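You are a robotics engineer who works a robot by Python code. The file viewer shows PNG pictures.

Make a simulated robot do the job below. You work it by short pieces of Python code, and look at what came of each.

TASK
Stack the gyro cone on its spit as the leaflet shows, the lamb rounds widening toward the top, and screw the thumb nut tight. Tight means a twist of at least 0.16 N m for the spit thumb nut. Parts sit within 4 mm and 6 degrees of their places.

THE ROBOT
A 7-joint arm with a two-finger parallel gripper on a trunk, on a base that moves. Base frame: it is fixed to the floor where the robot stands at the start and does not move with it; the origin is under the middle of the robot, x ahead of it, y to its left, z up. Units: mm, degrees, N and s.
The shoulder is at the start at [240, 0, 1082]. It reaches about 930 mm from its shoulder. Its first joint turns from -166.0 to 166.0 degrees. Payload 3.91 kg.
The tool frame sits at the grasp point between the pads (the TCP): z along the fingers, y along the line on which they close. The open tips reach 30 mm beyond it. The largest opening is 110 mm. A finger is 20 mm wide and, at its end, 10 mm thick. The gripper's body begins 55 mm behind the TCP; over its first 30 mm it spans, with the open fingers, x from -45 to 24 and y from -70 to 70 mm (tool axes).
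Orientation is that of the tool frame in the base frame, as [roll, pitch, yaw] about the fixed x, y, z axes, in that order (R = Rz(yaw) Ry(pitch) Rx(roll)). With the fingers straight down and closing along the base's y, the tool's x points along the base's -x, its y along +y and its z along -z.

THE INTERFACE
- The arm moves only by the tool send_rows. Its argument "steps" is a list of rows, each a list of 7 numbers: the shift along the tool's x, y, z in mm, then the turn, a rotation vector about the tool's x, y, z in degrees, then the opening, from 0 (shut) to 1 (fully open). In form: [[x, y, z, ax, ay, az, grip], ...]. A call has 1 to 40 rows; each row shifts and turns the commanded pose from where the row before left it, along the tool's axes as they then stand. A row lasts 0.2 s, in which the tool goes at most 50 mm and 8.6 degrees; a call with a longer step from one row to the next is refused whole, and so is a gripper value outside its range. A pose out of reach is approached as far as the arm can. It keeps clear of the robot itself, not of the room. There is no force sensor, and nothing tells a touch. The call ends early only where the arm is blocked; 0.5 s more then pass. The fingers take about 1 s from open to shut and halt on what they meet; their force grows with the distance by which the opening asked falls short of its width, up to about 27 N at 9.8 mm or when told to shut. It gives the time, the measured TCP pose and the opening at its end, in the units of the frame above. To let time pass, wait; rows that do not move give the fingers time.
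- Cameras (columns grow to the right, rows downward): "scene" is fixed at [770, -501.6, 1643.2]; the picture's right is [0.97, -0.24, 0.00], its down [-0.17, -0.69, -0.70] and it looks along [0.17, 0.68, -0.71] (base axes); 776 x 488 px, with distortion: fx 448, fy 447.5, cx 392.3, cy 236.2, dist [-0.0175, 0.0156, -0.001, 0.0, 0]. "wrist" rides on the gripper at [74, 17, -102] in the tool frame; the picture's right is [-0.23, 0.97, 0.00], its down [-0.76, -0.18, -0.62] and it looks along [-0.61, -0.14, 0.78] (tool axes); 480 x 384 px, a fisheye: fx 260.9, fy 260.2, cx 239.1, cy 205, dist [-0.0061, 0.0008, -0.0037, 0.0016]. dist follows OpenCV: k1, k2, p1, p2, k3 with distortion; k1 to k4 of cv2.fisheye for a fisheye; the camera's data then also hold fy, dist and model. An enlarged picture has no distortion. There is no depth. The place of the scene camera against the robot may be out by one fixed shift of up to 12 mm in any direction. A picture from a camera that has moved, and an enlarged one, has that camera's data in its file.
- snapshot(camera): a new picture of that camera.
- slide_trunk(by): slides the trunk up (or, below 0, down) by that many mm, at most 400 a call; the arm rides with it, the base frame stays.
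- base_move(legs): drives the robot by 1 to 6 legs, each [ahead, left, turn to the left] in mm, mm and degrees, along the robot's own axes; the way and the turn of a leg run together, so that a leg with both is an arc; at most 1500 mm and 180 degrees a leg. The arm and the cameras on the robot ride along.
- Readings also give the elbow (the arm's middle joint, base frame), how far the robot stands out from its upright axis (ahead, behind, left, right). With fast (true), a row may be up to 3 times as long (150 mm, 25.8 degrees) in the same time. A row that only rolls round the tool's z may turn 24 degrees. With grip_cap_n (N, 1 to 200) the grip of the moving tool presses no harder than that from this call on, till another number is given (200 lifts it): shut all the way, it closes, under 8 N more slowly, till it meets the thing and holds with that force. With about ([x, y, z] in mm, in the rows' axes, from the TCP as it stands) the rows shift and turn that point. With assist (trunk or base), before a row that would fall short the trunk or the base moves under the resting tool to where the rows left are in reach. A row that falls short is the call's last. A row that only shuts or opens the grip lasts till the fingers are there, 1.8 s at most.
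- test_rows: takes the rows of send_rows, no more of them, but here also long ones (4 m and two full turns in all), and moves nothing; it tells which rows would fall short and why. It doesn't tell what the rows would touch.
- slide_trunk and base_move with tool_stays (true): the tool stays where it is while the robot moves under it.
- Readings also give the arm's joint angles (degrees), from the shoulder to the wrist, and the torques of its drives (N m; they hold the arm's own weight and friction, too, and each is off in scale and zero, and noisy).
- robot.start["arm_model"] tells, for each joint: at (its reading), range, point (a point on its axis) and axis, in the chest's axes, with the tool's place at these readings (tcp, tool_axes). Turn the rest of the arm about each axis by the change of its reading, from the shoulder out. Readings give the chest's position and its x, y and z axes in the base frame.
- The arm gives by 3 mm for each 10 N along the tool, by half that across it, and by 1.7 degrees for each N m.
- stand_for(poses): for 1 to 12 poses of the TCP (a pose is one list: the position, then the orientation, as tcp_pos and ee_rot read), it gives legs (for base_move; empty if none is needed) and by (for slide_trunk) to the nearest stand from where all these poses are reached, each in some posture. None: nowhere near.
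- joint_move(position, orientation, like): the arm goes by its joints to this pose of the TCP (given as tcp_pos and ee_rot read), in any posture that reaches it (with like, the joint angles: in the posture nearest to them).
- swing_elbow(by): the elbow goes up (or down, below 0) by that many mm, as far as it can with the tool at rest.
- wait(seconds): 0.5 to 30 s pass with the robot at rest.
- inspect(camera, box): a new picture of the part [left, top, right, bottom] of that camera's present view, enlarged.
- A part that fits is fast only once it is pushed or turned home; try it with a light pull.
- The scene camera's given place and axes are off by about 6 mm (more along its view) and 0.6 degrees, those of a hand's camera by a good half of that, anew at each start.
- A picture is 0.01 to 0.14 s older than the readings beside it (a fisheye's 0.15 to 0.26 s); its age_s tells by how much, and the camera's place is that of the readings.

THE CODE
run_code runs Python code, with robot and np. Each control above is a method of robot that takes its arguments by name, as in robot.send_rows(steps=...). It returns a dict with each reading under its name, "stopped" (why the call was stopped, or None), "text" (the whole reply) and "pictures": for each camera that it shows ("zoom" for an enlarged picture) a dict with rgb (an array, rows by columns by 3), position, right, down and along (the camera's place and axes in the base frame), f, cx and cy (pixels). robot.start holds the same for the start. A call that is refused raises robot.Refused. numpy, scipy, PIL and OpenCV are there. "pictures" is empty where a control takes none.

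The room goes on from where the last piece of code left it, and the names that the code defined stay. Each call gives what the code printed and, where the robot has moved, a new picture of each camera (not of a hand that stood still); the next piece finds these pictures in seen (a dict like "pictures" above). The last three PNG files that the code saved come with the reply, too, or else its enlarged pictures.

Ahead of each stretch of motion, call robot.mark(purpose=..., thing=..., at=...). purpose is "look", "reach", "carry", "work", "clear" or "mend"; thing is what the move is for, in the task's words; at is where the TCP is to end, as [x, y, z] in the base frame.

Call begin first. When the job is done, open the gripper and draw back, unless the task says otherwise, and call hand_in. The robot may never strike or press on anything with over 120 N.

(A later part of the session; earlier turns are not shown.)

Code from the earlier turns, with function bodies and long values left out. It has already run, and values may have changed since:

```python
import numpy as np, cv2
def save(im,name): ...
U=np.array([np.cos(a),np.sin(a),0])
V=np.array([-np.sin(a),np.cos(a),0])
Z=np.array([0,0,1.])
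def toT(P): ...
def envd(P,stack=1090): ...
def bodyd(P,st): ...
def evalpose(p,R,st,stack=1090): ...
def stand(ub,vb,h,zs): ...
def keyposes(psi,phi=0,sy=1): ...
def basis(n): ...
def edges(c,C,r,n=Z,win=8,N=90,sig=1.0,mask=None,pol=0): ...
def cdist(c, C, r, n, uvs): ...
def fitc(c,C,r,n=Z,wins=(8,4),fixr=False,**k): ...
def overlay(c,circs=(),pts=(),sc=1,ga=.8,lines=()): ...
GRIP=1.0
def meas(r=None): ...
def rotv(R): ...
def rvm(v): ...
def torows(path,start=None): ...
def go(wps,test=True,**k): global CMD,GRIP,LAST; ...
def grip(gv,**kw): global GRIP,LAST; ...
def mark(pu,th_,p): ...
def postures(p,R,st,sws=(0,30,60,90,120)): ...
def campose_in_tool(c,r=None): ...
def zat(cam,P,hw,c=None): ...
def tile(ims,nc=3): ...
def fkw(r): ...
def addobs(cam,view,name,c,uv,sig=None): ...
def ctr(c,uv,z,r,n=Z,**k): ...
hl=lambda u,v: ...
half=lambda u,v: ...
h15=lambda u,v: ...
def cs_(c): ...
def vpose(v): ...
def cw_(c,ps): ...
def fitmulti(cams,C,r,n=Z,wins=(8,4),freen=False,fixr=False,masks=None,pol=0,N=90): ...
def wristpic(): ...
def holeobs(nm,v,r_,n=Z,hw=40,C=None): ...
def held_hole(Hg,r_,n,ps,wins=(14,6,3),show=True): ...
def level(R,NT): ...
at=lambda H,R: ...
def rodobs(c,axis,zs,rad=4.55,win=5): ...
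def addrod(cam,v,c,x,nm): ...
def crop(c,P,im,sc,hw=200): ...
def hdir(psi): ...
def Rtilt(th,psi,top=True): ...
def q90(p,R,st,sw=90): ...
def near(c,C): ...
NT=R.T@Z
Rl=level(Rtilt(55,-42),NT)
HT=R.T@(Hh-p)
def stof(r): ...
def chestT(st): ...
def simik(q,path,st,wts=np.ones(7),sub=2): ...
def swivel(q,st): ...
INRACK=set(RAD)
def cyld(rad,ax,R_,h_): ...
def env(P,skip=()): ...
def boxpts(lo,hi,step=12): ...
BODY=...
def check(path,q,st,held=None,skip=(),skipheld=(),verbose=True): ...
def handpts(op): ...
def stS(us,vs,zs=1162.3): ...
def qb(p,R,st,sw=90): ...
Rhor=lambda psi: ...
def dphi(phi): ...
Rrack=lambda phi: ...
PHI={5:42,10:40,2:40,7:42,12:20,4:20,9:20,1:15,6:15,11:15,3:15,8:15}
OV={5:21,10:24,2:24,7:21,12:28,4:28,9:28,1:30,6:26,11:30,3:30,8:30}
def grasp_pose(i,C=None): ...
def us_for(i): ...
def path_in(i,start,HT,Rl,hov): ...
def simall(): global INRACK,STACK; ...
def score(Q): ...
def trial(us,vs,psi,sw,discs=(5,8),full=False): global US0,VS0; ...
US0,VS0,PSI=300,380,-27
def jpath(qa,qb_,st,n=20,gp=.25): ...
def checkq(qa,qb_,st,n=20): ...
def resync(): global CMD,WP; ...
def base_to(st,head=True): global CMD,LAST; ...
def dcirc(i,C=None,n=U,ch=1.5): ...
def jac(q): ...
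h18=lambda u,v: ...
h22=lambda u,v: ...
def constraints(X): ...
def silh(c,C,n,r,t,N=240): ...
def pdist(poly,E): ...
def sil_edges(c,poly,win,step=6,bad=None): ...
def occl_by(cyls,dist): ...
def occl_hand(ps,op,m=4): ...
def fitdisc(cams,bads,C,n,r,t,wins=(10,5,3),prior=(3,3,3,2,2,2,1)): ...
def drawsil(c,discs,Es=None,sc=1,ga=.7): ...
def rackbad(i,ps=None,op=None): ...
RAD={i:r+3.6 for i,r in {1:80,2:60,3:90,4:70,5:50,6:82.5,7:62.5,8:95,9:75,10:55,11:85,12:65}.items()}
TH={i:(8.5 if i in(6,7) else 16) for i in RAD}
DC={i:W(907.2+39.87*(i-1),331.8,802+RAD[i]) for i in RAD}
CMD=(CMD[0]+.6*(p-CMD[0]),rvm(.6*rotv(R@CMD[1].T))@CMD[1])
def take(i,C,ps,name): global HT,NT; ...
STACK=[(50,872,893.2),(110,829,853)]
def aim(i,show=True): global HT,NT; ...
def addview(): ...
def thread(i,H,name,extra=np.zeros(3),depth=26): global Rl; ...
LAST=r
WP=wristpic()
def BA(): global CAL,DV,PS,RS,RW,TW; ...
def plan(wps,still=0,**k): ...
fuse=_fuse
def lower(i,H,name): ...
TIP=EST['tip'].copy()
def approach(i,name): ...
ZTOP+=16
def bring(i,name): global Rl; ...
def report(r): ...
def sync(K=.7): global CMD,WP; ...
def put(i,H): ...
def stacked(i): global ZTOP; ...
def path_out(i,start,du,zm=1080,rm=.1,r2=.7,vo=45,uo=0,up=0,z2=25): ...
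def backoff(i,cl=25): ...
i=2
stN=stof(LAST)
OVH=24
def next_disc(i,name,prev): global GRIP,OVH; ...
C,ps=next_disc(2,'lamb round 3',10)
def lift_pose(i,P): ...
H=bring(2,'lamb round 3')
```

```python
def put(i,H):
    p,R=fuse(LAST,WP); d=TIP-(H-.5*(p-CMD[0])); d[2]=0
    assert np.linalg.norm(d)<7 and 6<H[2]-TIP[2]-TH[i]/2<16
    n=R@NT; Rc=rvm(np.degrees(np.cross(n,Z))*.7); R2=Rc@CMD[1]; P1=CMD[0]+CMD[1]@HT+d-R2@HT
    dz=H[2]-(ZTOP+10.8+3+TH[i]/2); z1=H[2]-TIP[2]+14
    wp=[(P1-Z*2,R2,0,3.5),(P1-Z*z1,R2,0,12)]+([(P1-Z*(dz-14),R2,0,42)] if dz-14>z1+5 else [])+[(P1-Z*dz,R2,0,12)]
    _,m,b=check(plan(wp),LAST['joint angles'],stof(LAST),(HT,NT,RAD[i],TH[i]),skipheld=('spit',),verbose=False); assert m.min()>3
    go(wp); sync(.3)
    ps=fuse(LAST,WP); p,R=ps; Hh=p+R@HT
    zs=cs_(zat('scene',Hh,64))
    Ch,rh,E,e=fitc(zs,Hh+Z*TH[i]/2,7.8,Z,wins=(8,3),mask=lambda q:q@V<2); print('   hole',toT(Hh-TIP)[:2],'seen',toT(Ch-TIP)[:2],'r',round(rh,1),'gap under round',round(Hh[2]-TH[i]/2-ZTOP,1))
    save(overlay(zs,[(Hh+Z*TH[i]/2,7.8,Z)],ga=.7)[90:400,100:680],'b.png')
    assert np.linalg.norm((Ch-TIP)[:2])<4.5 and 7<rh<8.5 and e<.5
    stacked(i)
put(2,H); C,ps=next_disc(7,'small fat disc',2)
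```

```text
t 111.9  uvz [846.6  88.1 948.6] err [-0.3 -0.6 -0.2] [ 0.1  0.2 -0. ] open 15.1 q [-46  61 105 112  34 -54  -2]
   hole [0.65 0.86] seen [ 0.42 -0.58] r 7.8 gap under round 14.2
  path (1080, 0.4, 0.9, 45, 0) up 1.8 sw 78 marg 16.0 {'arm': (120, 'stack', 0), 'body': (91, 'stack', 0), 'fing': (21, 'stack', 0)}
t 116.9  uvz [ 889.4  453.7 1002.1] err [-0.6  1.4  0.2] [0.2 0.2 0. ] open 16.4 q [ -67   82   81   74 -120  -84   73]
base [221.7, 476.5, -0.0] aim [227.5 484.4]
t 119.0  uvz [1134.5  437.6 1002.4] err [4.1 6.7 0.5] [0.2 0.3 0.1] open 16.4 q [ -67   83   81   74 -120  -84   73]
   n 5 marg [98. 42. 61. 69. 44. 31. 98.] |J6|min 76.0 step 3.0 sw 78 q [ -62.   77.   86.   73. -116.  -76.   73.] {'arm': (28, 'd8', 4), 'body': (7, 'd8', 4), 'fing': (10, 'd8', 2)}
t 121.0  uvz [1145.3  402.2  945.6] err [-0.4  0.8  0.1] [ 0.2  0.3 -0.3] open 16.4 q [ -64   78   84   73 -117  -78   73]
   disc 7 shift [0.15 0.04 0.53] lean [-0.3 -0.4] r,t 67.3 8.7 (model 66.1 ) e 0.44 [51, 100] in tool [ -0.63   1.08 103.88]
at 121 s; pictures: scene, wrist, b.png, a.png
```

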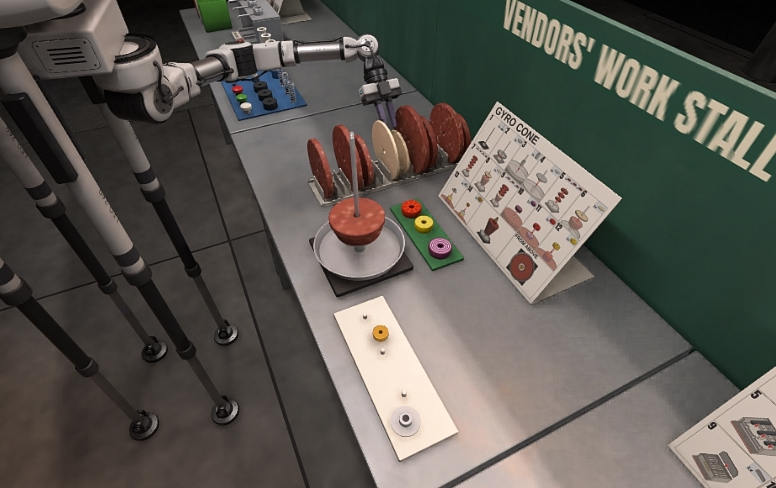

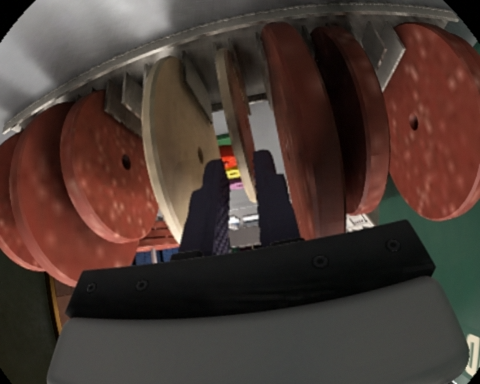

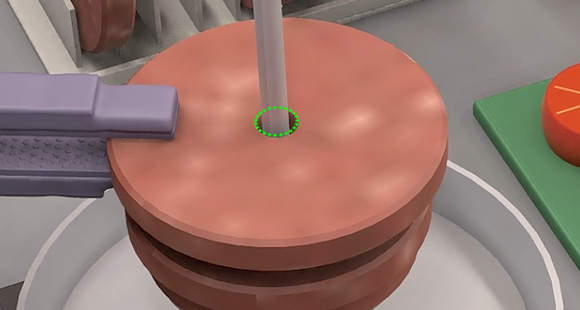

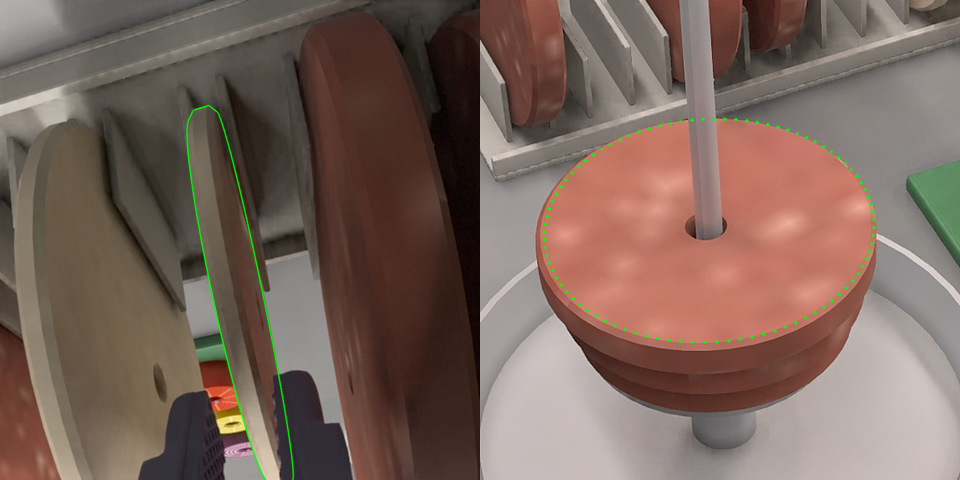

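```python
take(7,C,ps,'small fat disc'); H=bring(7,'small fat disc')
```

```text
t 122.3  uvz [1145.8  383.7  925.2] err [-0.9  1.7  0.9] [-0.  -0.3  0.3] open 16.4 q [ -63   77   86   74 -116  -75   72]
t 123.1  uvz [1146.1  383.6  925.3] err [-0.6  1.6  1. ] [-0.1 -0.5  0.4] open 7.4 q [ -63   77   86   74 -116  -75   72]
   HT [ 0.26 -0.06 76.75]
   n 8 marg [102.  30.  62.  69.  38.  27.  99.] |J6|min 76.0 step 4.0 sw 79 q [ -60.   94.   74.   71. -126.  -88.   63.] {'arm': (30, 'd8', 0), 'body': (10, 'd8', 0), 'fing': (13, 'd8', 0), 'held': (28, 'd8', 5)}
t 125.4  uvz [1146.8  381.9 1141.2] err [ 0.5 -0.5 -0.7] [ 0.1 -0.1  0. ] open 7.4 q [ -60   93   74   72 -125  -87   62]
base [-26.5, 438.2, 0.1] aim [-22.9 432.8]
t 127.7  uvz [ 895.5  391.5 1142.2] err [ 0.3 -5.1  0.3] [ 0.1 -0.1 -0. ] open 7.3 q [ -60   93   74   72 -126  -87   62]
   n 16 marg [ 93.  25.  61.  19.  39.  29. 110.] |J6|min 43.0 step 16.0 sw 82 q [-43.  84.  86. 122.  -1. -63.   8.] {'arm': (140, 'spit', 15), 'body': (127, 'spit', 15), 'fing': (42, 'spit', 15), 'held': (14, 'spit', 14)}
t 131.7  uvz [ 839.1   93.8 1174.5] err [0.8 1.2 1.1] [-0.  -0.  -0.1] open 7.3 q [-44  84  86 122   0 -63   7]
   hole r 7.8 e 0.24 hole-tip [-0.83  0.04 15.52] via outline [-0.48  1.13 14.97] outline [-0.37  1.49 14.97] tilt [0.7 0.3] r,t 66.5 8.2 rod lat 1.48
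at 132 s; pictures: scene, wrist, a.png
```

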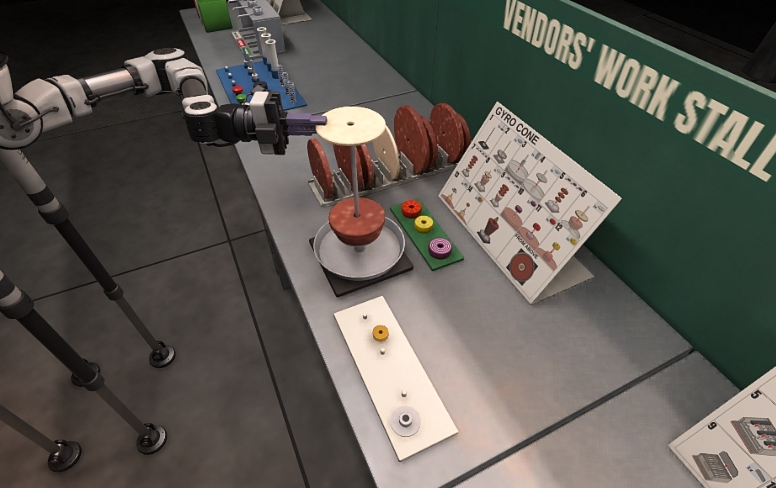

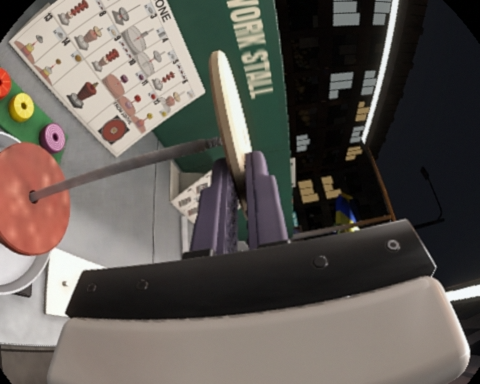

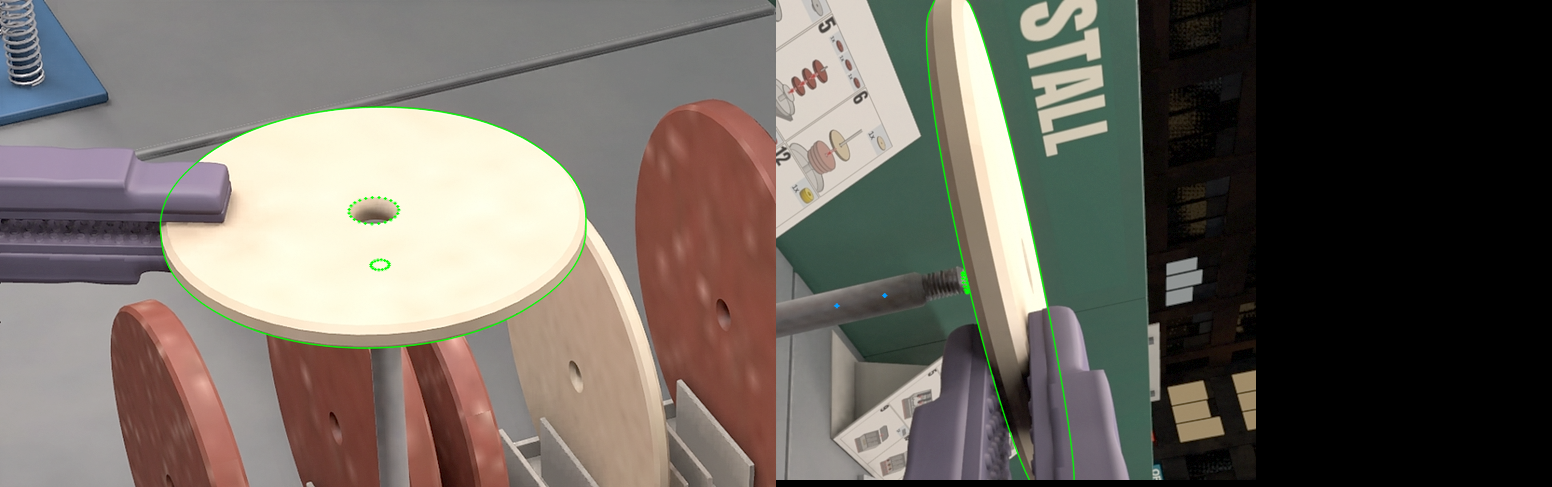

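```python
TH[7]=TH[6]=8
def stand_i(i):
    u=DC[i]@U
    if u<1000: return None
    return stS(min(u-590,735),VS0-(40 if u>1290 else 0))
def path_out(i,start,D,zm=1080,rm=.1,r2=.7,vo=45,uo=0,up=0,z2=25):
    p,R=start; P,Rg=grasp_pose(i); pre=P-Rg[:,2]*backoff(i)-D-U*(22 if i==12 else 0); p=p+Z*up; p1=p-R[:,2]*(OVH+16)
    Rm=lambda s:R@rvm(rotv(R.T@Rg)*s)
    mid=np.array([*(p1-R[:,2]*12+V*vo+U*uo)[:2],max(p[2]+20,zm)])
    mid2=mid+(pre-mid)*.6; mid2[2]=max(mid[2]-20,pre[2]+z2)
    return [(p,R,None,max(up,.01)/2.5),(p1,R,None,14),(mid,Rm(rm),None),(mid2,Rm(r2),None),(pre,Rg,(TH[i]+7.5)/110,30)]
def next_disc(i,name,prev):
    global OVH,GRIP
    OVH=OV[prev]; Si=stand_i(i); stN=stof(LAST)
    D=np.zeros(3) if Si is None else np.array([Si[0]-stN[0],Si[1]-stN[1],0]); g0=(TH[prev]+7)/110; p,R=fuse(LAST,WP)
    up=max(.3,16-((p+R@HT)[2]-TH[prev]/2-STACK[-1][1])); cand=[]
    for zm in (1040,1080,1120):
      for rm,r2 in ((.25,.8),(.4,.9),(.55,1.)):
        for vo,uo in ((45,0),(30,-25)):
            wp=path_out(i,CMD,D,zm,rm,r2,vo,uo,up); pa=plan(wp,g0=g0); Q=simik(LAST['joint angles'],pa,stN); sw=swivel(Q[-1],stN)
            cand.append((max(abs(sw-(76 if PHI[i]>30 else 84))-3,0)+max(0,15-score(Q))*1.5+len(pa)*.5,wp,(zm,rm,r2,vo,uo)))
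    for c,wp,par in sorted(cand,key=lambda x:x[0]):
        pa=plan(wp,g0=g0); k=min(range(len(pa)),key=lambda k:np.linalg.norm(pa[k][0]-wp[1][0]))
        q,m,b=check(pa[k+1:],simik(LAST['joint angles'],pa[:k+1],stN)[-1],stN,verbose=False)
        if m.min()>5 and min(v[0] for v in b.values())>12: break
    else: raise RuntimeError('no path')
    print('  path',par,'up',round(up,1),'sw',round(swivel(q,stN)),'marg',m.min().round(),b)
    if Si is not None:
        for s in np.linspace(0,1,9)[1:]:
            _,_,b=check([(pa[-1][0]+D*s,pa[-1][1],pa[-1][2])],q,(stN[0]+D[0]*s,stN[1]+D[1]*s,stN[2],stN[3]),verbose=False); assert min(v[0] for v in b.values())>18,(s,b)
    P,Rg=grasp_pose(i); GRIP=g0
    mark('reach',name,P); go(wp)
    if Si is not None: base_to((Si[0],Si[1],stN[2] if abs(stN[2])<2 else 0))
    else: sync(.5)
    return approach(i,name)
put(7,H); C,ps=next_disc(12,'lamb round 4',7)
```

```text
t 134.1  uvz [838.8  90.9 958.9] err [-0.4 -1.  -0.5] [ 0.1  0.  -0. ] open 7.3 q [-46  64 107 112  34 -56  -5]
   hole [-0.11 -1.23] seen [-0.88 -1.62] r 7.8 gap under round 13.0
  path (1080, 0.25, 0.8, 45, 0) up 3.0 sw 86 marg 15.0 {'arm': (137, 'stack', 0), 'body': (119, 'stack', 0), 'fing': (44, 'stack', 0)}
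t 139.0  uvz [ 885.5  440.5 1045.8] err [-0.6 -0.8  0.8] [-0.1 -0.1 -0.2] open 23.2 q [ -63   93   82   78 -109  -89   62]
base [409.1, 478.4, 0.6] aim [411.2 481.4]
t 141.8  uvz [1319.1  405.9 1045.6] err [-1.9  5.9  0.6] [ 0.  -0.1 -0.2] open 23.2 q [ -63   93   82   78 -109  -89   62]
   n 6 marg [102.  31.  58.  70.  55.  26. 108.] |J6|min 80.0 step 3.0 sw 86 q [ -56.   85.   89.   73. -103.  -80.   63.] {'arm': (30, 'wall', 3), 'body': (18, 'd11', 5), 'fing': (5, 'd11', 4)}
t 143.4  uvz [1346.6  368.8  969.7] err [ 0.8  0.5 -1.1] [-0.1 -0.1 -0.2] open 23.2 q [ -57   87   86   73 -104  -83   63]
   disc 12 shift [1.09 3.07 0.78] lean [ 0.5 -0.3] r,t 68.6 16.5 (model 68.6 ) e 0.37 [43, 119] in tool [  2.23   0.45 103.8 ]
at 143 s; pictures: scene, wrist, b.png, a.png
```

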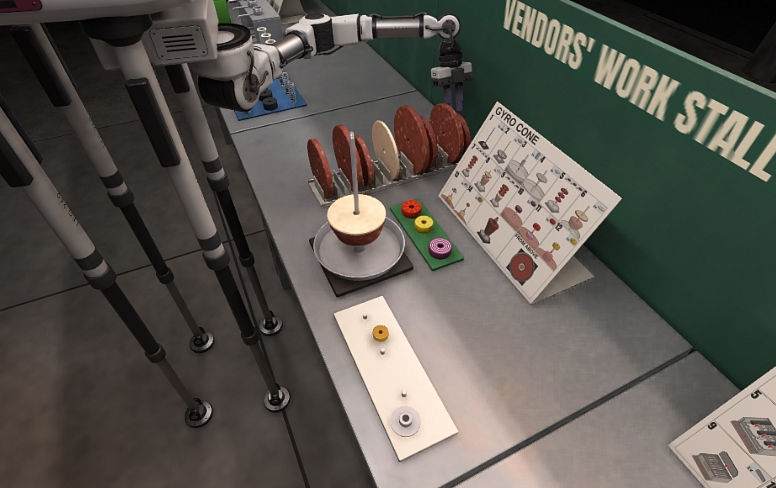

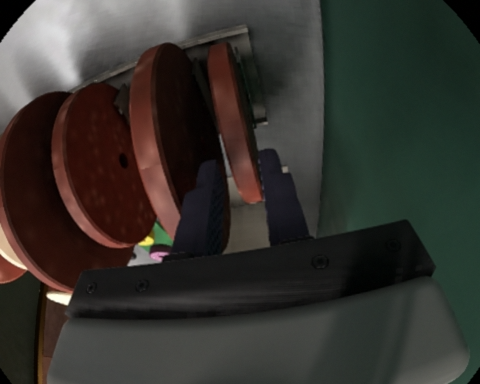

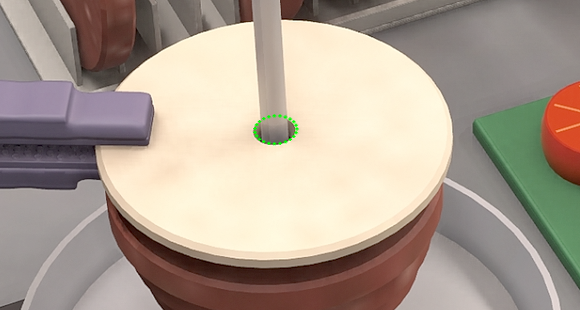

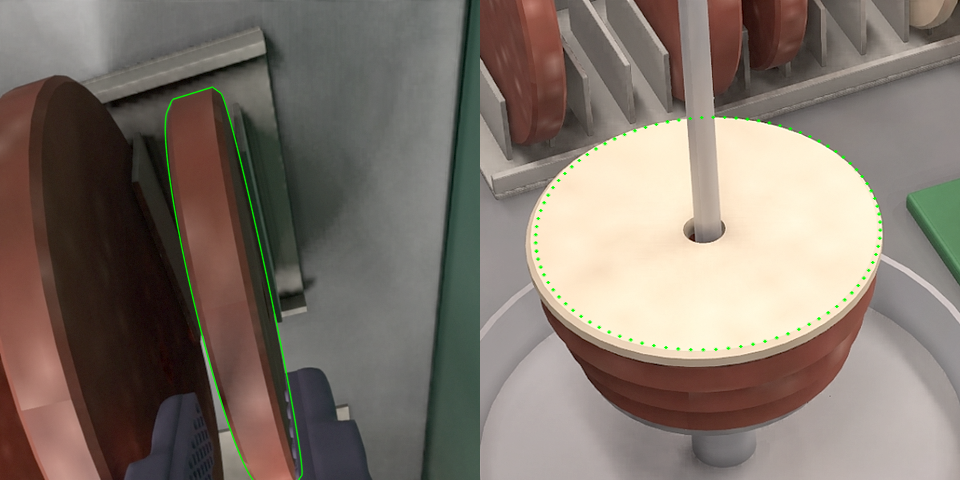

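```python
take(12,C,ps,'lamb round 4'); H=bring(12,'lamb round 4')
```

```text
t 144.7  uvz [1347.   359.1  939.4] err [0.4 0.2 0.9] [-0.1 -0.1 -0.2] open 23.2 q [ -56   85   89   73 -103  -80   63]
t 145.5  uvz [1347.3  359.3  939.3] err [0.8 0.4 0.8] [-0.1 -0.1 -0.2] open 15.8 q [ -56   85   89   73 -103  -80   63]
   HT [ 0.37 -0.51 71.59]
   n 8 marg [108.  22.  58.  63.  50.  18. 109.] |J6|min 81.0 step 4.0 sw 86 q [ -52.  102.   78.   65. -114.  -97.   61.] {'arm': (29, 'wall', 0), 'body': (23, 'd11', 0), 'fing': (10, 'd11', 0), 'held': (25, 'd11', 4)}
t 147.6  uvz [1346.6  358.  1156.9] err [-0.2 -0.9  1.1] [ 0.   0.1 -0. ] open 15.8 q [ -52  102   77   65 -113  -97   61]
base [-24.6, 428.6, 1.0] aim [-22.9 432.8]
t 150.6  uvz [ 912.5  403.7 1155.9] err [ 0.9  3.6 -0.2] [ 0.  -0.1 -0.1] open 15.8 q [ -52  102   77   65 -113  -97   61]
   n 16 marg [ 97.  22.  63.  21.  51.  19. 111.] |J6|min 53.0 step 15.0 sw 81 q [-42.  83.  84. 122.  -2. -63.  10.] {'arm': (135, 'spit', 15), 'body': (122, 'spit', 15), 'fing': (37, 'spit', 15), 'held': (14, 'spit', 14)}
t 154.2  uvz [ 843.4   90.9 1176.5] err [ 0.5  0.7 -0.7] [ 0.1  0.2 -0.1] open 15.8 q [-42  84  84 122  -2 -63   9]
   hole r 7.8 e 0.01 hole-tip [ 0.53 -0.88 16.8 ] via outline [ 0.36 -1.34 17.05] outline [ 0.58 -1.02 17.05] tilt [0.3 0.2] r,t 68.9 16.0 rod lat 0.45
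at 154 s; pictures: scene, wrist, a.png
```

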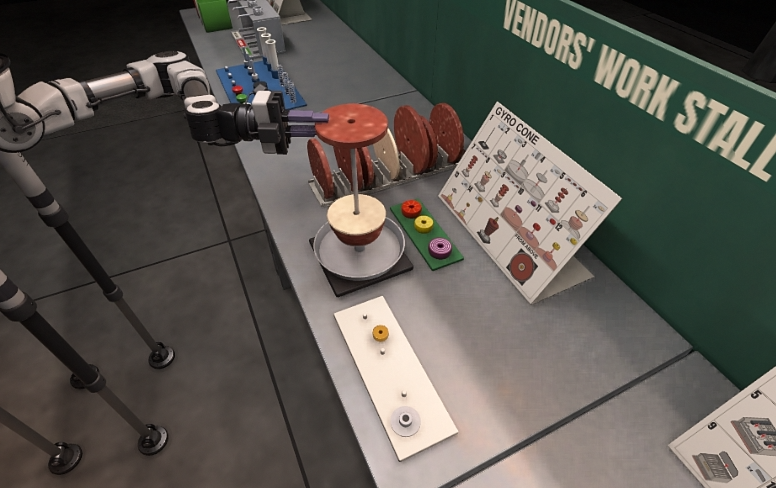

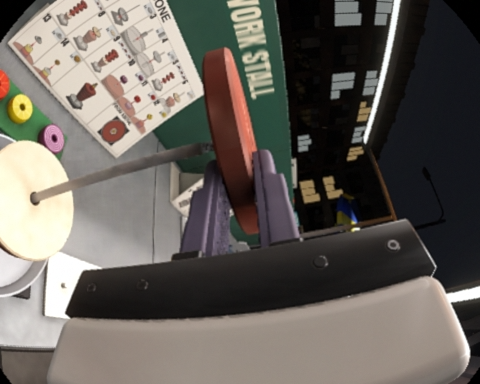

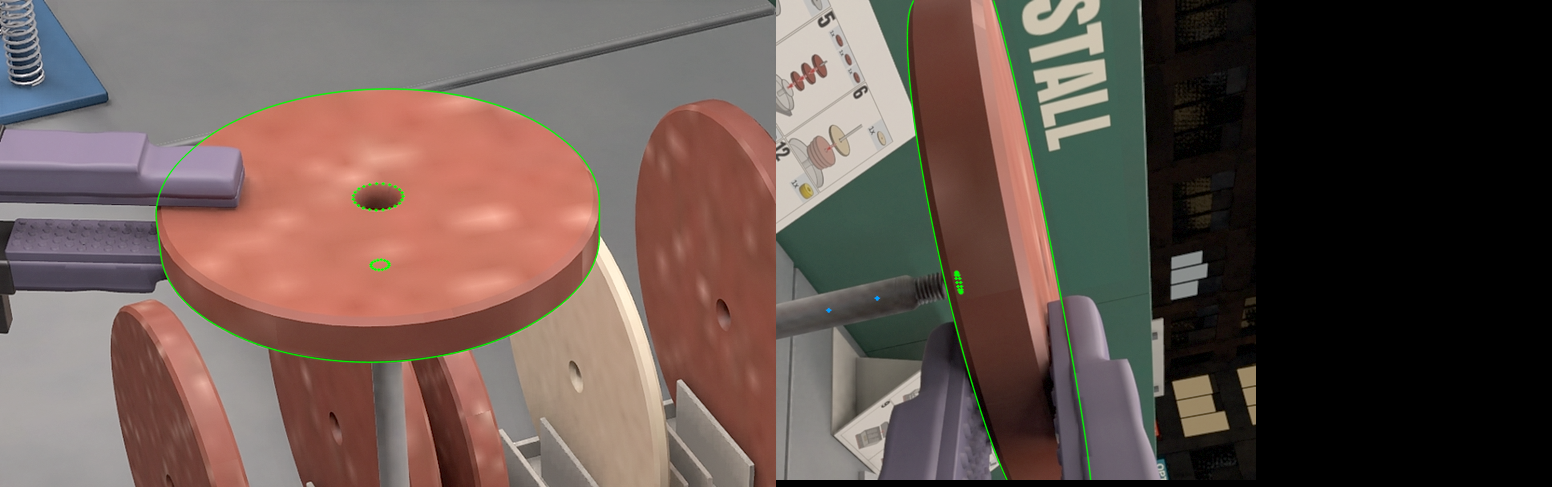

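```python
put(12,H); C,ps=next_disc(4,'lamb round 5',12)
```

```text
t 156.6  uvz [843.3  91.5 971.6] err [ 0.6  0.1 -1.1] [-0.2  0.1 -0.1] open 15.8 q [-45  64 104 114  30 -55  -2]
   hole [0.82 0.31] seen [ 0.59 -1.07] r 7.8 gap under round 14.0
  path (1040, 0.25, 0.8, 45, 0) up 2.0 sw 86 marg 15.0 {'arm': (121, 'stack', 0), 'body': (104, 'stack', 0), 'fing': (23, 'stack', 0)}
t 161.4  uvz [ 886.2  384.7 1035. ] err [-1.  -1.7 -0.9] [-0.  -0.  -0.1] open 22.9 q [ -58   93   84   80 -109  -85   56]
base [112.2, 463.3, 1.0] aim [110.3 460.2]
t 163.2  uvz [1025.3  389.6 1036.5] err [-3.3 -3.2  0.6] [ 0.  -0.1 -0. ] open 22.9 q [ -58   93   84   80 -109  -85   56]
   n 5 marg [106.  31.  57.  65.  55.  30. 116.] |J6|min 78.0 step 2.0 sw 88 q [ -56.   87.   90.   82. -103.  -78.   55.] {'arm': (36, 'd3', 4), 'body': (18, 'd3', 4), 'fing': (4, 'd3', 3)}
t 164.4  uvz [1025.9  368.3  979.5] err [-0.1 -1.6 -1. ] [ 0.  -0.1 -0. ] open 22.9 q [ -57   89   87   82 -105  -81   55]
   disc 4 shift [ 0.67 -0.21  0.47] lean [ 0.1 -0.1] r,t 74.2 16.1 (model 73.6 ) e 0.38 [58, 123] in tool [  0.52   0.17 109.71]
at 164 s; pictures: scene, wrist, b.png, a.png
```

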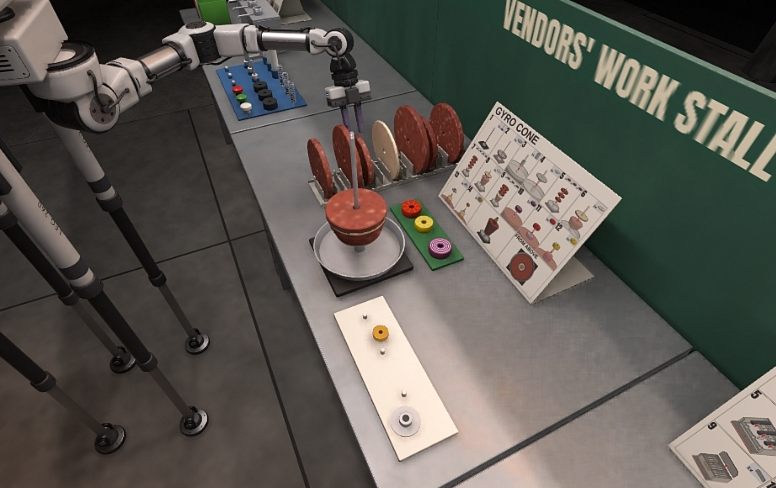

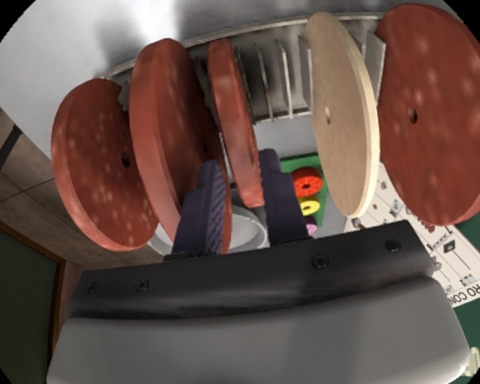

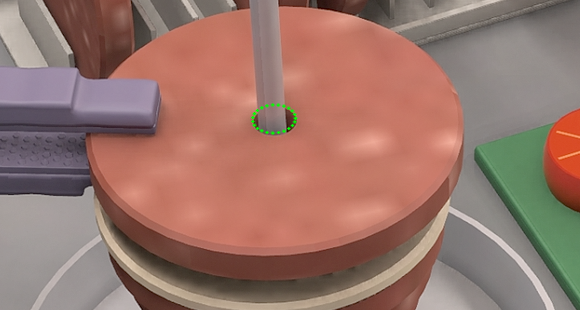

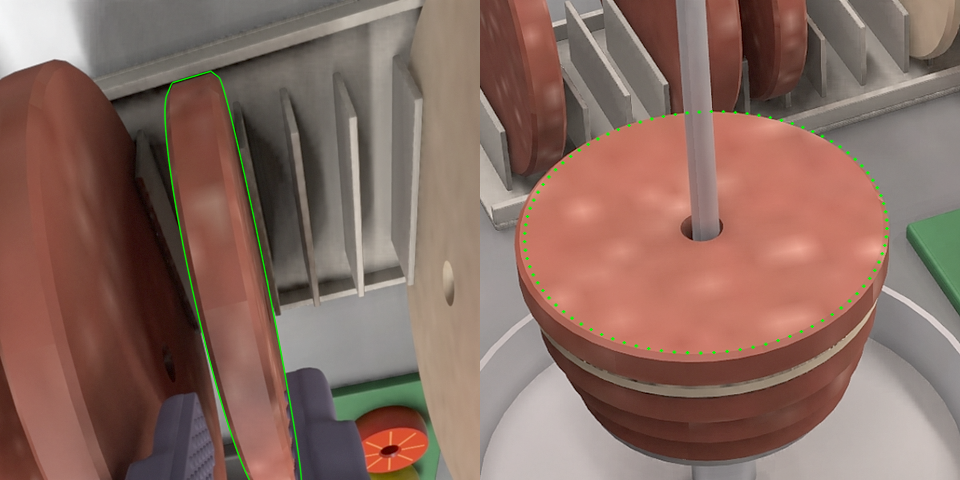

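```python
take(4,C,ps,'lamb round 5'); H=bring(4,'lamb round 5')
```

```text
t 165.7  uvz [1026.7  358.7  946.8] err [ 0.1  0.3 -1.1] [ 0.  -0.1 -0. ] open 22.9 q [ -56   86   90   82 -102  -78   55]
t 166.5  uvz [1026.8  358.7  946.8] err [ 0.2  0.4 -1.1] [ 0.  -0.1 -0. ] open 15.9 q [ -56   86   90   82 -102  -78   55]
   HT [-0.93 -0.59 76.19]
   n 7 marg [108.  22.  58.  65.  49.  22. 117.] |J6|min 79.0 step 3.0 sw 87 q [ -53.  102.   77.   75. -115.  -93.   53.] {'arm': (44, 'd3', 0), 'body': (26, 'd3', 0), 'fing': (9, 'd3', 1), 'held': (23, 'd3', 0)}
t 168.4  uvz [1028.5  358.9 1156.3] err [1.7 0.5 1.4] [ 0.1  0.1 -0.1] open 15.9 q [ -52  102   77   74 -114  -94   53]
base [-23.9, 434.8, 1.0] aim [-22.9 432.8]
t 170.2  uvz [ 887.2  357.6 1156.1] err [-0.6 -0.3  0.7] [0.1 0.  0.1] open 15.9 q [ -52  102   77   74 -114  -94   53]
   n 16 marg [ 99.  21.  61.  19.  50.  22. 120.] |J6|min 55.0 step 15.0 sw 85 q [-42.  87.  86. 122.  -2. -64.   6.] {'arm': (140, 'spit', 15), 'body': (126, 'spit', 15), 'fing': (41, 'spit', 15), 'held': (15, 'spit', 14)}
t 173.7  uvz [ 838.7   94.8 1177.8] err [-0.7  1.4  0.6] [-0.2  0.5  0. ] open 15.9 q [-43  86  86 122  -2 -63   6]
   hole r 7.8 e 0.23 hole-tip [-1.43  1.49 18.16] via outline [-1.64  0.93 18.33] outline [-1.34  1.54 18.32] tilt [0.6 0.3] r,t 73.7 16.3 rod lat 0.11
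at 174 s; pictures: scene, wrist, a.png
```

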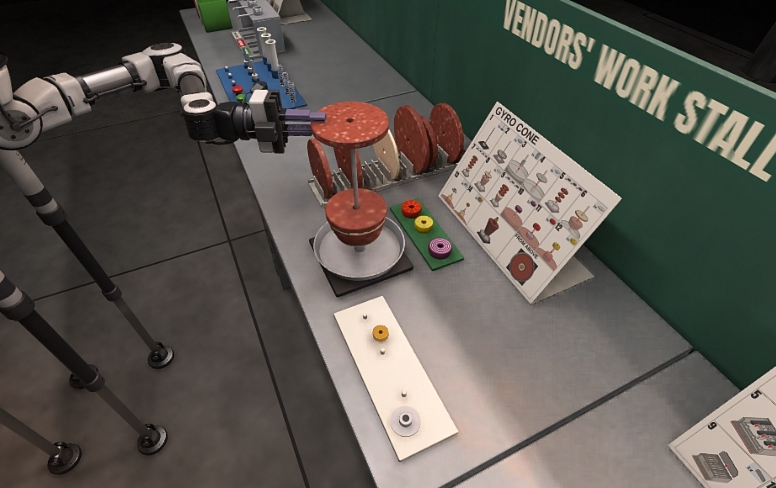

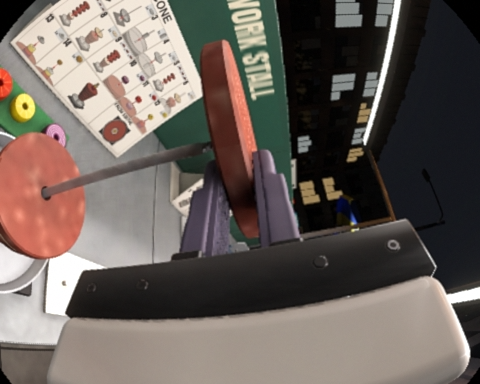

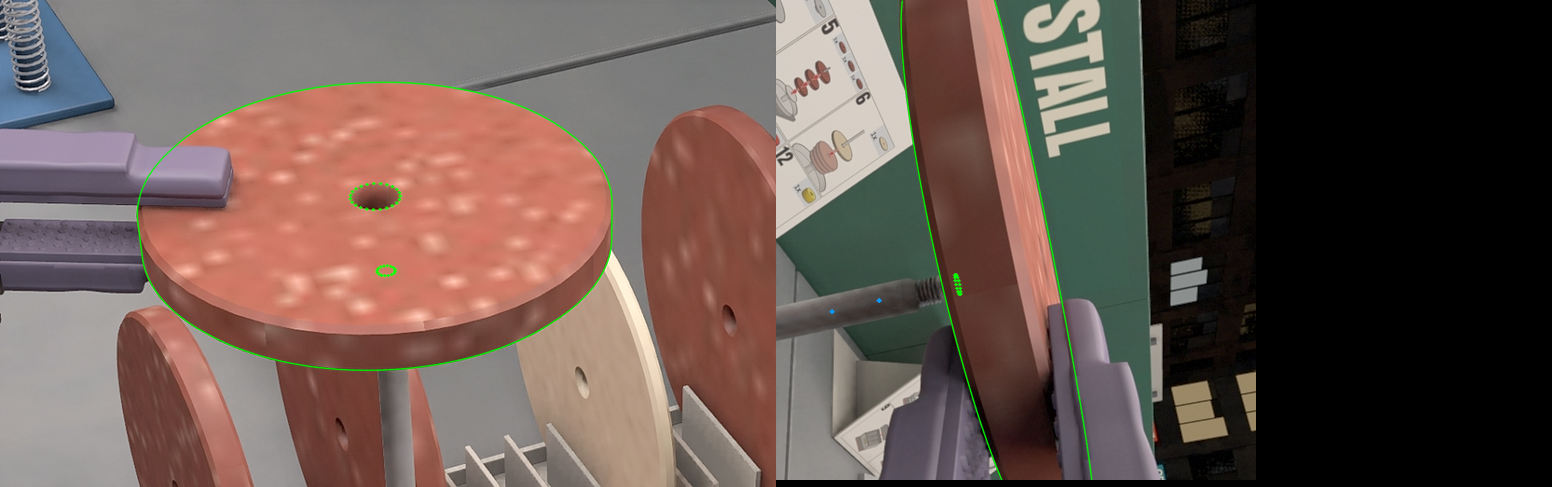

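```python
put(4,H); C,ps=next_disc(9,'lamb round 6',4)
```

```text
t 176.9  uvz [840.6  92.7 987.4] err [-0.  -0.6 -0.3] [0.3 0.1 0. ] open 15.9 q [-44  68 105 114  29 -57  -4]
   hole [ 0.33 -1.38] seen [0.59 0.97] r 7.8 gap under round 13.0
  path (1040, 0.4, 0.9, 45, 0) up 3.0 sw 82 marg 16.0 {'arm': (118, 'stack', 0), 'body': (104, 'stack', 0), 'fing': (19, 'stack', 0)}
t 181.9  uvz [ 889.1  394.5 1046.1] err [-0.1  0.5  0.5] [-0.3 -0.2  0.1] open 22.8 q [ -57   91   81   79 -106  -88   57]
base [307.0, 501.8, 1.6] aim [306.3 500.6]
t 184.5  uvz [1228.8  398.6 1046.3] err [ 1.4 -2.9  0.7] [-0.2 -0.2 -0.3] open 22.8 q [ -57   91   81   79 -106  -88   57]
   n 5 marg [107.  34.  60.  65.  58.  27. 116.] |J6|min 81.0 step 2.0 sw 84 q [ -55.   84.   87.   82. -100.  -81.   54.] {'arm': (36, 'd8', 4), 'body': (18, 'd8', 4), 'fing': (5, 'd8', 4)}
t 186.6  uvz [1226.2  372.1  992.1] err [0.  0.4 1.9] [ 0.1  0.1 -0.1] open 22.8 q [ -56   86   83   81 -102  -85   55]
   disc 9 shift [-0.15  1.31  0.19] lean [0.1 0.1] r,t 79.5 16.3 (model 78.6 ) e 0.4 [58, 121] in tool [  0.72  -0.12 118.06]
at 187 s; pictures: scene, wrist, b.png, a.png
```

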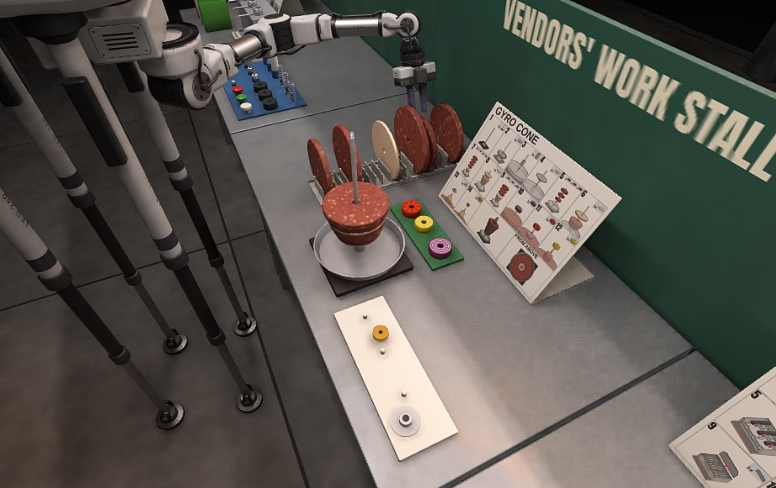

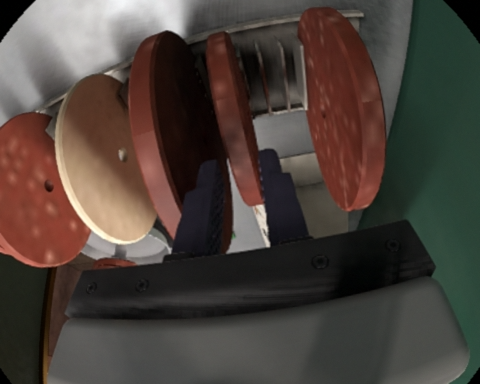

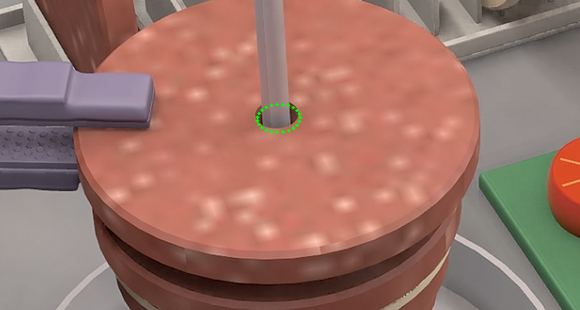

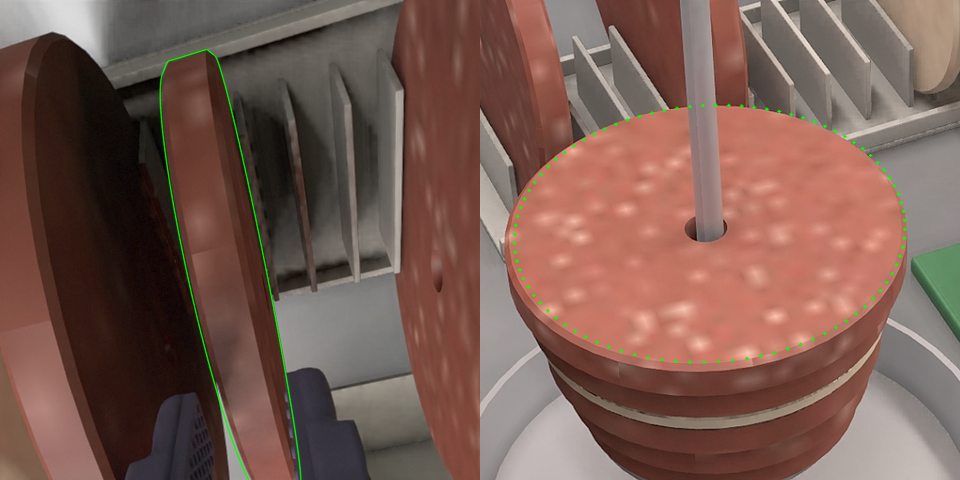

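```python
take(9,C,ps,'lamb round 6'); H=bring(9,'lamb round 6')
```

```text
t 188.6  uvz [1224.6  360.9  956. ] err [-1.1  0.9  0.8] [-0.1  0.3 -0.2] open 22.8 q [-55  83  85  82 -98 -82  54]
t 189.4  uvz [1224.6  361.   955.9] err [-1.1  1.   0.7] [-0.  -0.3 -0. ] open 16.1 q [-56  83  85  82 -98 -82  54]
   HT [-0.    0.08 79.76]
   n 8 marg [109.  24.  62.  65.  53.  17. 118.] |J6|min 82.0 step 4.0 sw 81 q [ -51.  100.   72.   73. -111.  -98.   51.] {'arm': (38, 'd8', 0), 'body': (20, 'd8', 0), 'fing': (8, 'd8', 1), 'held': (23, 'd8', 5)}
t 191.2  uvz [1224.7  358.6 1172.5] err [-0.9 -1.6 -0.1] [ 0.1  0.1 -0.1] open 16.1 q [ -51  100   72   73 -111  -98   52]
base [-30.1, 437.1, -0.4] aim [-22.9 432.8]
t 193.9  uvz [ 884.7  338.8 1171.1] err [ 5.9  3.1 -1.4] [-0.2  0.1  0.2] open 16.1 q [ -51  100   72   73 -111  -98   52]
   n 16 marg [101.  24.  63.  19.  53.  18. 120.] |J6|min 58.0 step 14.0 sw 80 q [-44.  82.  84. 122.  -1. -63.  11.] {'arm': (144, 'spit', 15), 'body': (130, 'spit', 15), 'fing': (45, 'spit', 15), 'held': (15, 'spit', 10)}
t 198.2  uvz [ 834.3   96.  1179.8] err [-1.5  1.8  2.6] [ 0.1  0.2 -0. ] open 16.1 q [-44  82  84 123  -2 -64  10]
   hole r 7.8 e 0.24 hole-tip [-2.13  1.74 20.2 ] via outline [-2.31  1.25 20.37] outline [-2.08  1.79 20.36] tilt [0.3 0.2] r,t 78.8 16.3 rod lat 1.03
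at 198 s; pictures: scene, wrist, a.png
```

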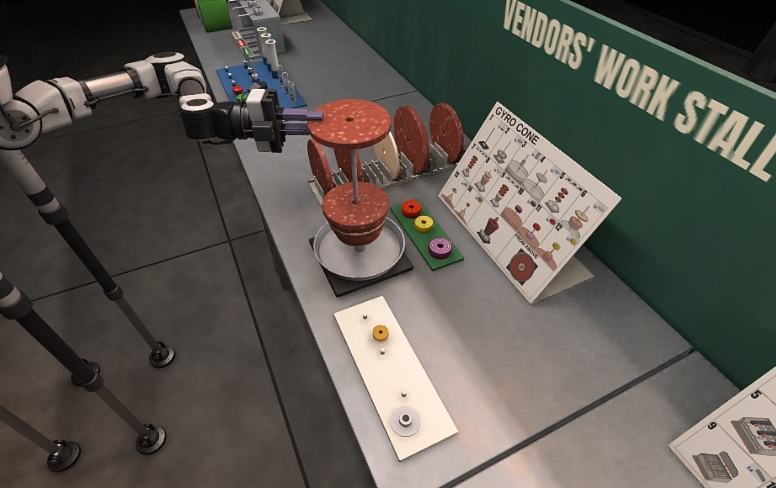

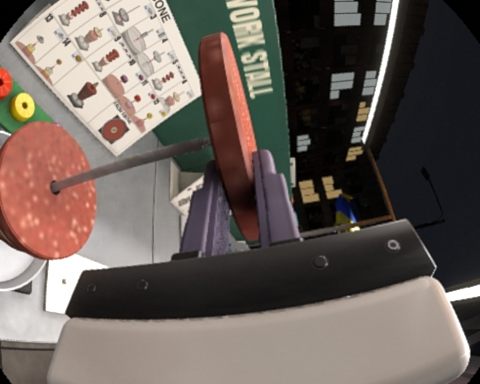

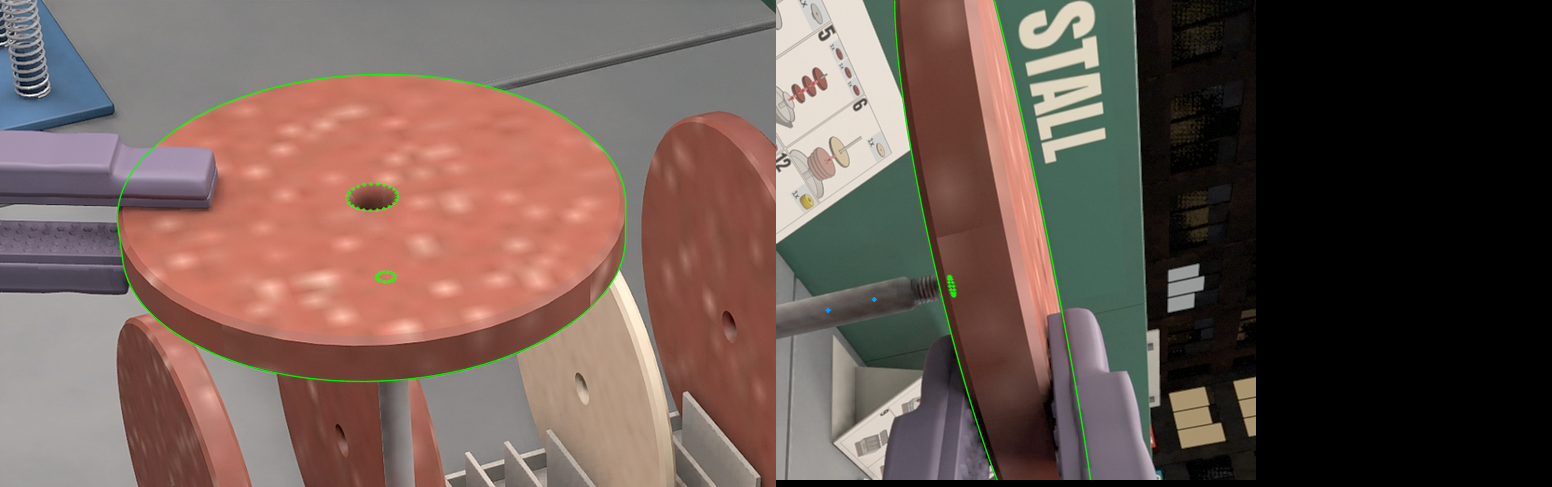

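```python
def path_in(i,start,HT,Rl,hov):
    p,R=start; c=p+R@HT; ah=lambda H,R_:H-R_@HT; Rm=lambda s:R@rvm(rotv(R.T@Rl)*s)
    c1=c+(hov-c)*.35; c1[2]=max(c[2]+20,hov[2]+5); c2=hov+(c-hov)*[1,1,0]/np.linalg.norm((c-hov)[:2])*75+Z*16
    return [(ah(c1,Rm(.65)),Rm(.65),0),(ah(c2,Rl),Rl,0),(ah(hov,Rl),Rl,0,25)]
put(9,H); C,ps=next_disc(1,'lamb round 7',9)
```

```text
t 200.5  uvz [ 836.7   94.7 1005.1] err [-0.5  0.5  2.7] [ 0.1  0.1 -0. ] open 16.1 q [-47  66 102 117  26 -57   1]
   hole [ 0.45 -0.38] seen [-0.07  0.8 ] r 7.8 gap under round 15.3
  path (1040, 0.25, 0.8, 45, 0) up 0.7 sw 84 marg 15.0 {'arm': (123, 'd3', 12), 'body': (97, 'd3', 12), 'fing': (30, 'd1', 12)}
t 205.4  uvz [ 907.7  370.2 1026.5] err [0.4 1.3 2.2] [-0.1 -0.  -0.1] open 22.8 q [ -53   90   82   75 -101  -89   56]
   n 4 marg [112.  34.  61.  72.  63.  26. 116.] |J6|min 84.0 step 2.0 sw 84 q [-51.  86.  86.  75. -97. -84.  55.] {'arm': (68, 'd1', 3), 'body': (39, 'd3', 3), 'fing': (46, 'd3', 3)}
t 207.2  uvz [ 907.4  363.9 1003.4] err [0.1 0.6 0.3] [-0.  -0.  -0.1] open 22.8 q [ -53   89   84   76 -100  -87   55]
   disc 1 shift [-0.38  0.18 -0.06] lean [ 0.  -0.2] r,t 83.9 15.6 (model 83.6 ) e 0.26 [68, 136] in tool [ -0.52  -0.28 121.53]
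at 207 s; pictures: scene, wrist, b.png, a.png
```

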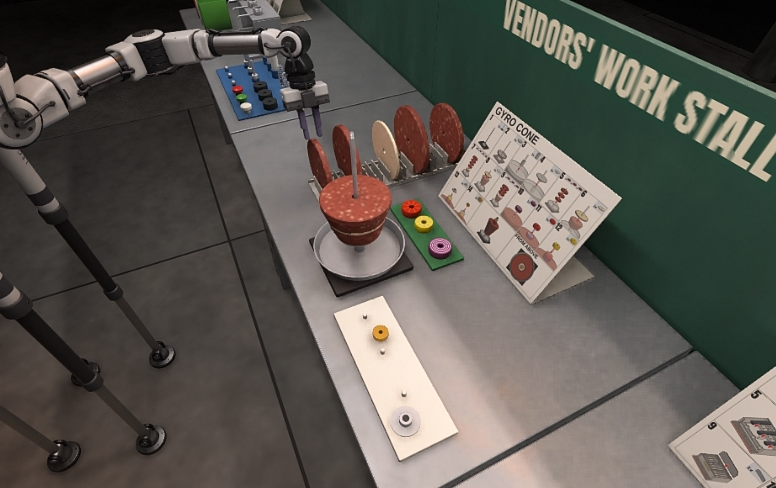

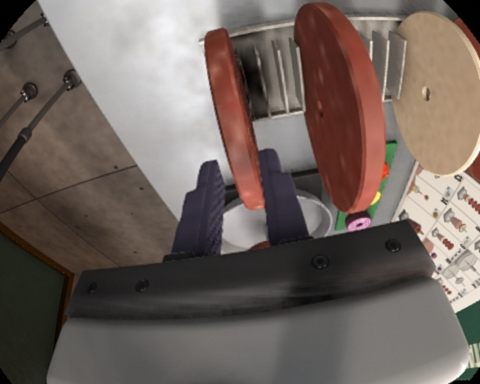

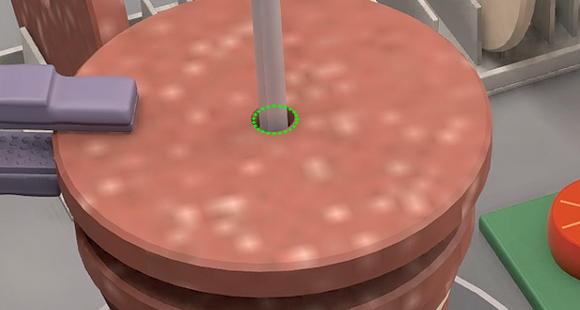

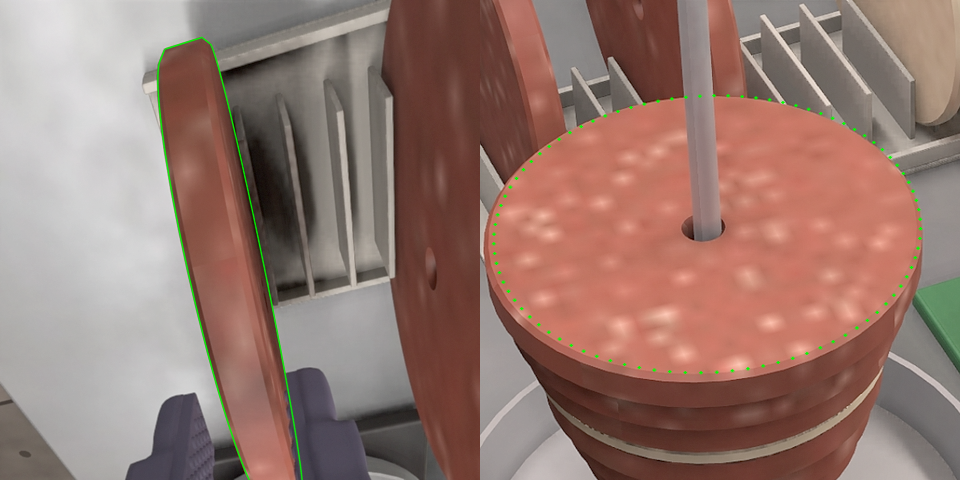

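```python
def take_bring(i,C,ps,name,lift=150):
    global HT,NT,Rl
    p,R=ps; P,Rg=grasp_pose(i,C); d=P-p; Pt=CMD[0]+d; lat=d-Rg[:,2]*(d@Rg[:,2]); L=d@Rg[:,2]; op=(TH[i]+7.5)/110
    mark('reach',name,Pt)
    go([(CMD[0]+lat+Rg[:,2]*min(L*.25,25),Rg,op,14),(Pt,Rg,op,16)]); grip(0); sync(.3)
    p,R=fuse(LAST,WP); HT=R.T@(C-p); print('   HT',HT); HT[1]=0; NT=np.array([0,1.,0]); INRACK.discard(i)
    Rl=Rhor(PSI); hov=TIP+Z*(TH[i]/2+10); Pl=CMD[0]+Z*lift
    wp=[(CMD[0]+Z*45,CMD[1],0,25),(Pl,CMD[1],0)]+path_in(i,(Pl,CMD[1]),HT,Rl,hov)
    _,m,b=check(plan(wp),LAST['joint angles'],stof(LAST),(HT,NT,RAD[i],TH[i]),skipheld=('rack','table'))
    assert m.min()>3 and min(v[0] for v in b.values())>7
    mark('carry',name,np.array([*TIP[:2],ZTOP+12+TH[i]/2])-Rl@HT)
    go(wp,still=1); sync(.3); return aim(i)
H=take_bring(1,C,ps,'lamb round 7')
```

```text
t 208.4  uvz [906.9 353.1 966.7] err [-0.2 -0.1  0.2] [-0.1 -0.  -0.1] open 22.8 q [-52  86  86  76 -97 -84  55]
t 209.2  uvz [906.7 353.3 966.6] err [-0.4  0.   0.1] [-0.1  0.1 -0.1] open 15.8 q [-52  86  86  76 -97 -84  55]
   HT [ 0.66 -0.43 83.74]
   n 21 marg [ 98.  26.  62.  18.  60.  21. 117.] |J6|min 58.0 step 15.0 sw 77 q [-44.  79.  83. 123.  -1. -63.  14.] {'arm': (72, 'd3', 0), 'body': (41, 'd3', 0), 'fing': (49, 'spit', 20), 'held': (15, 'spit', 18)}
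t 214.8  uvz [ 832.5   94.8 1177. ] err [ 0.5 -0.6 -0.2] [ 0.2 -0.1  0.2] open 15.8 q [-44  80  83 124  -1 -64  13]
   hole r 7.8 e 0.25 hole-tip [-0.36  0.51 18.29] via outline [-0.5   0.14 18.44] outline [-0.25  0.48 18.44] tilt [ 0. -0.] r,t 83.8 16.1 rod lat 2.34
at 215 s; pictures: scene, wrist, a.png
```

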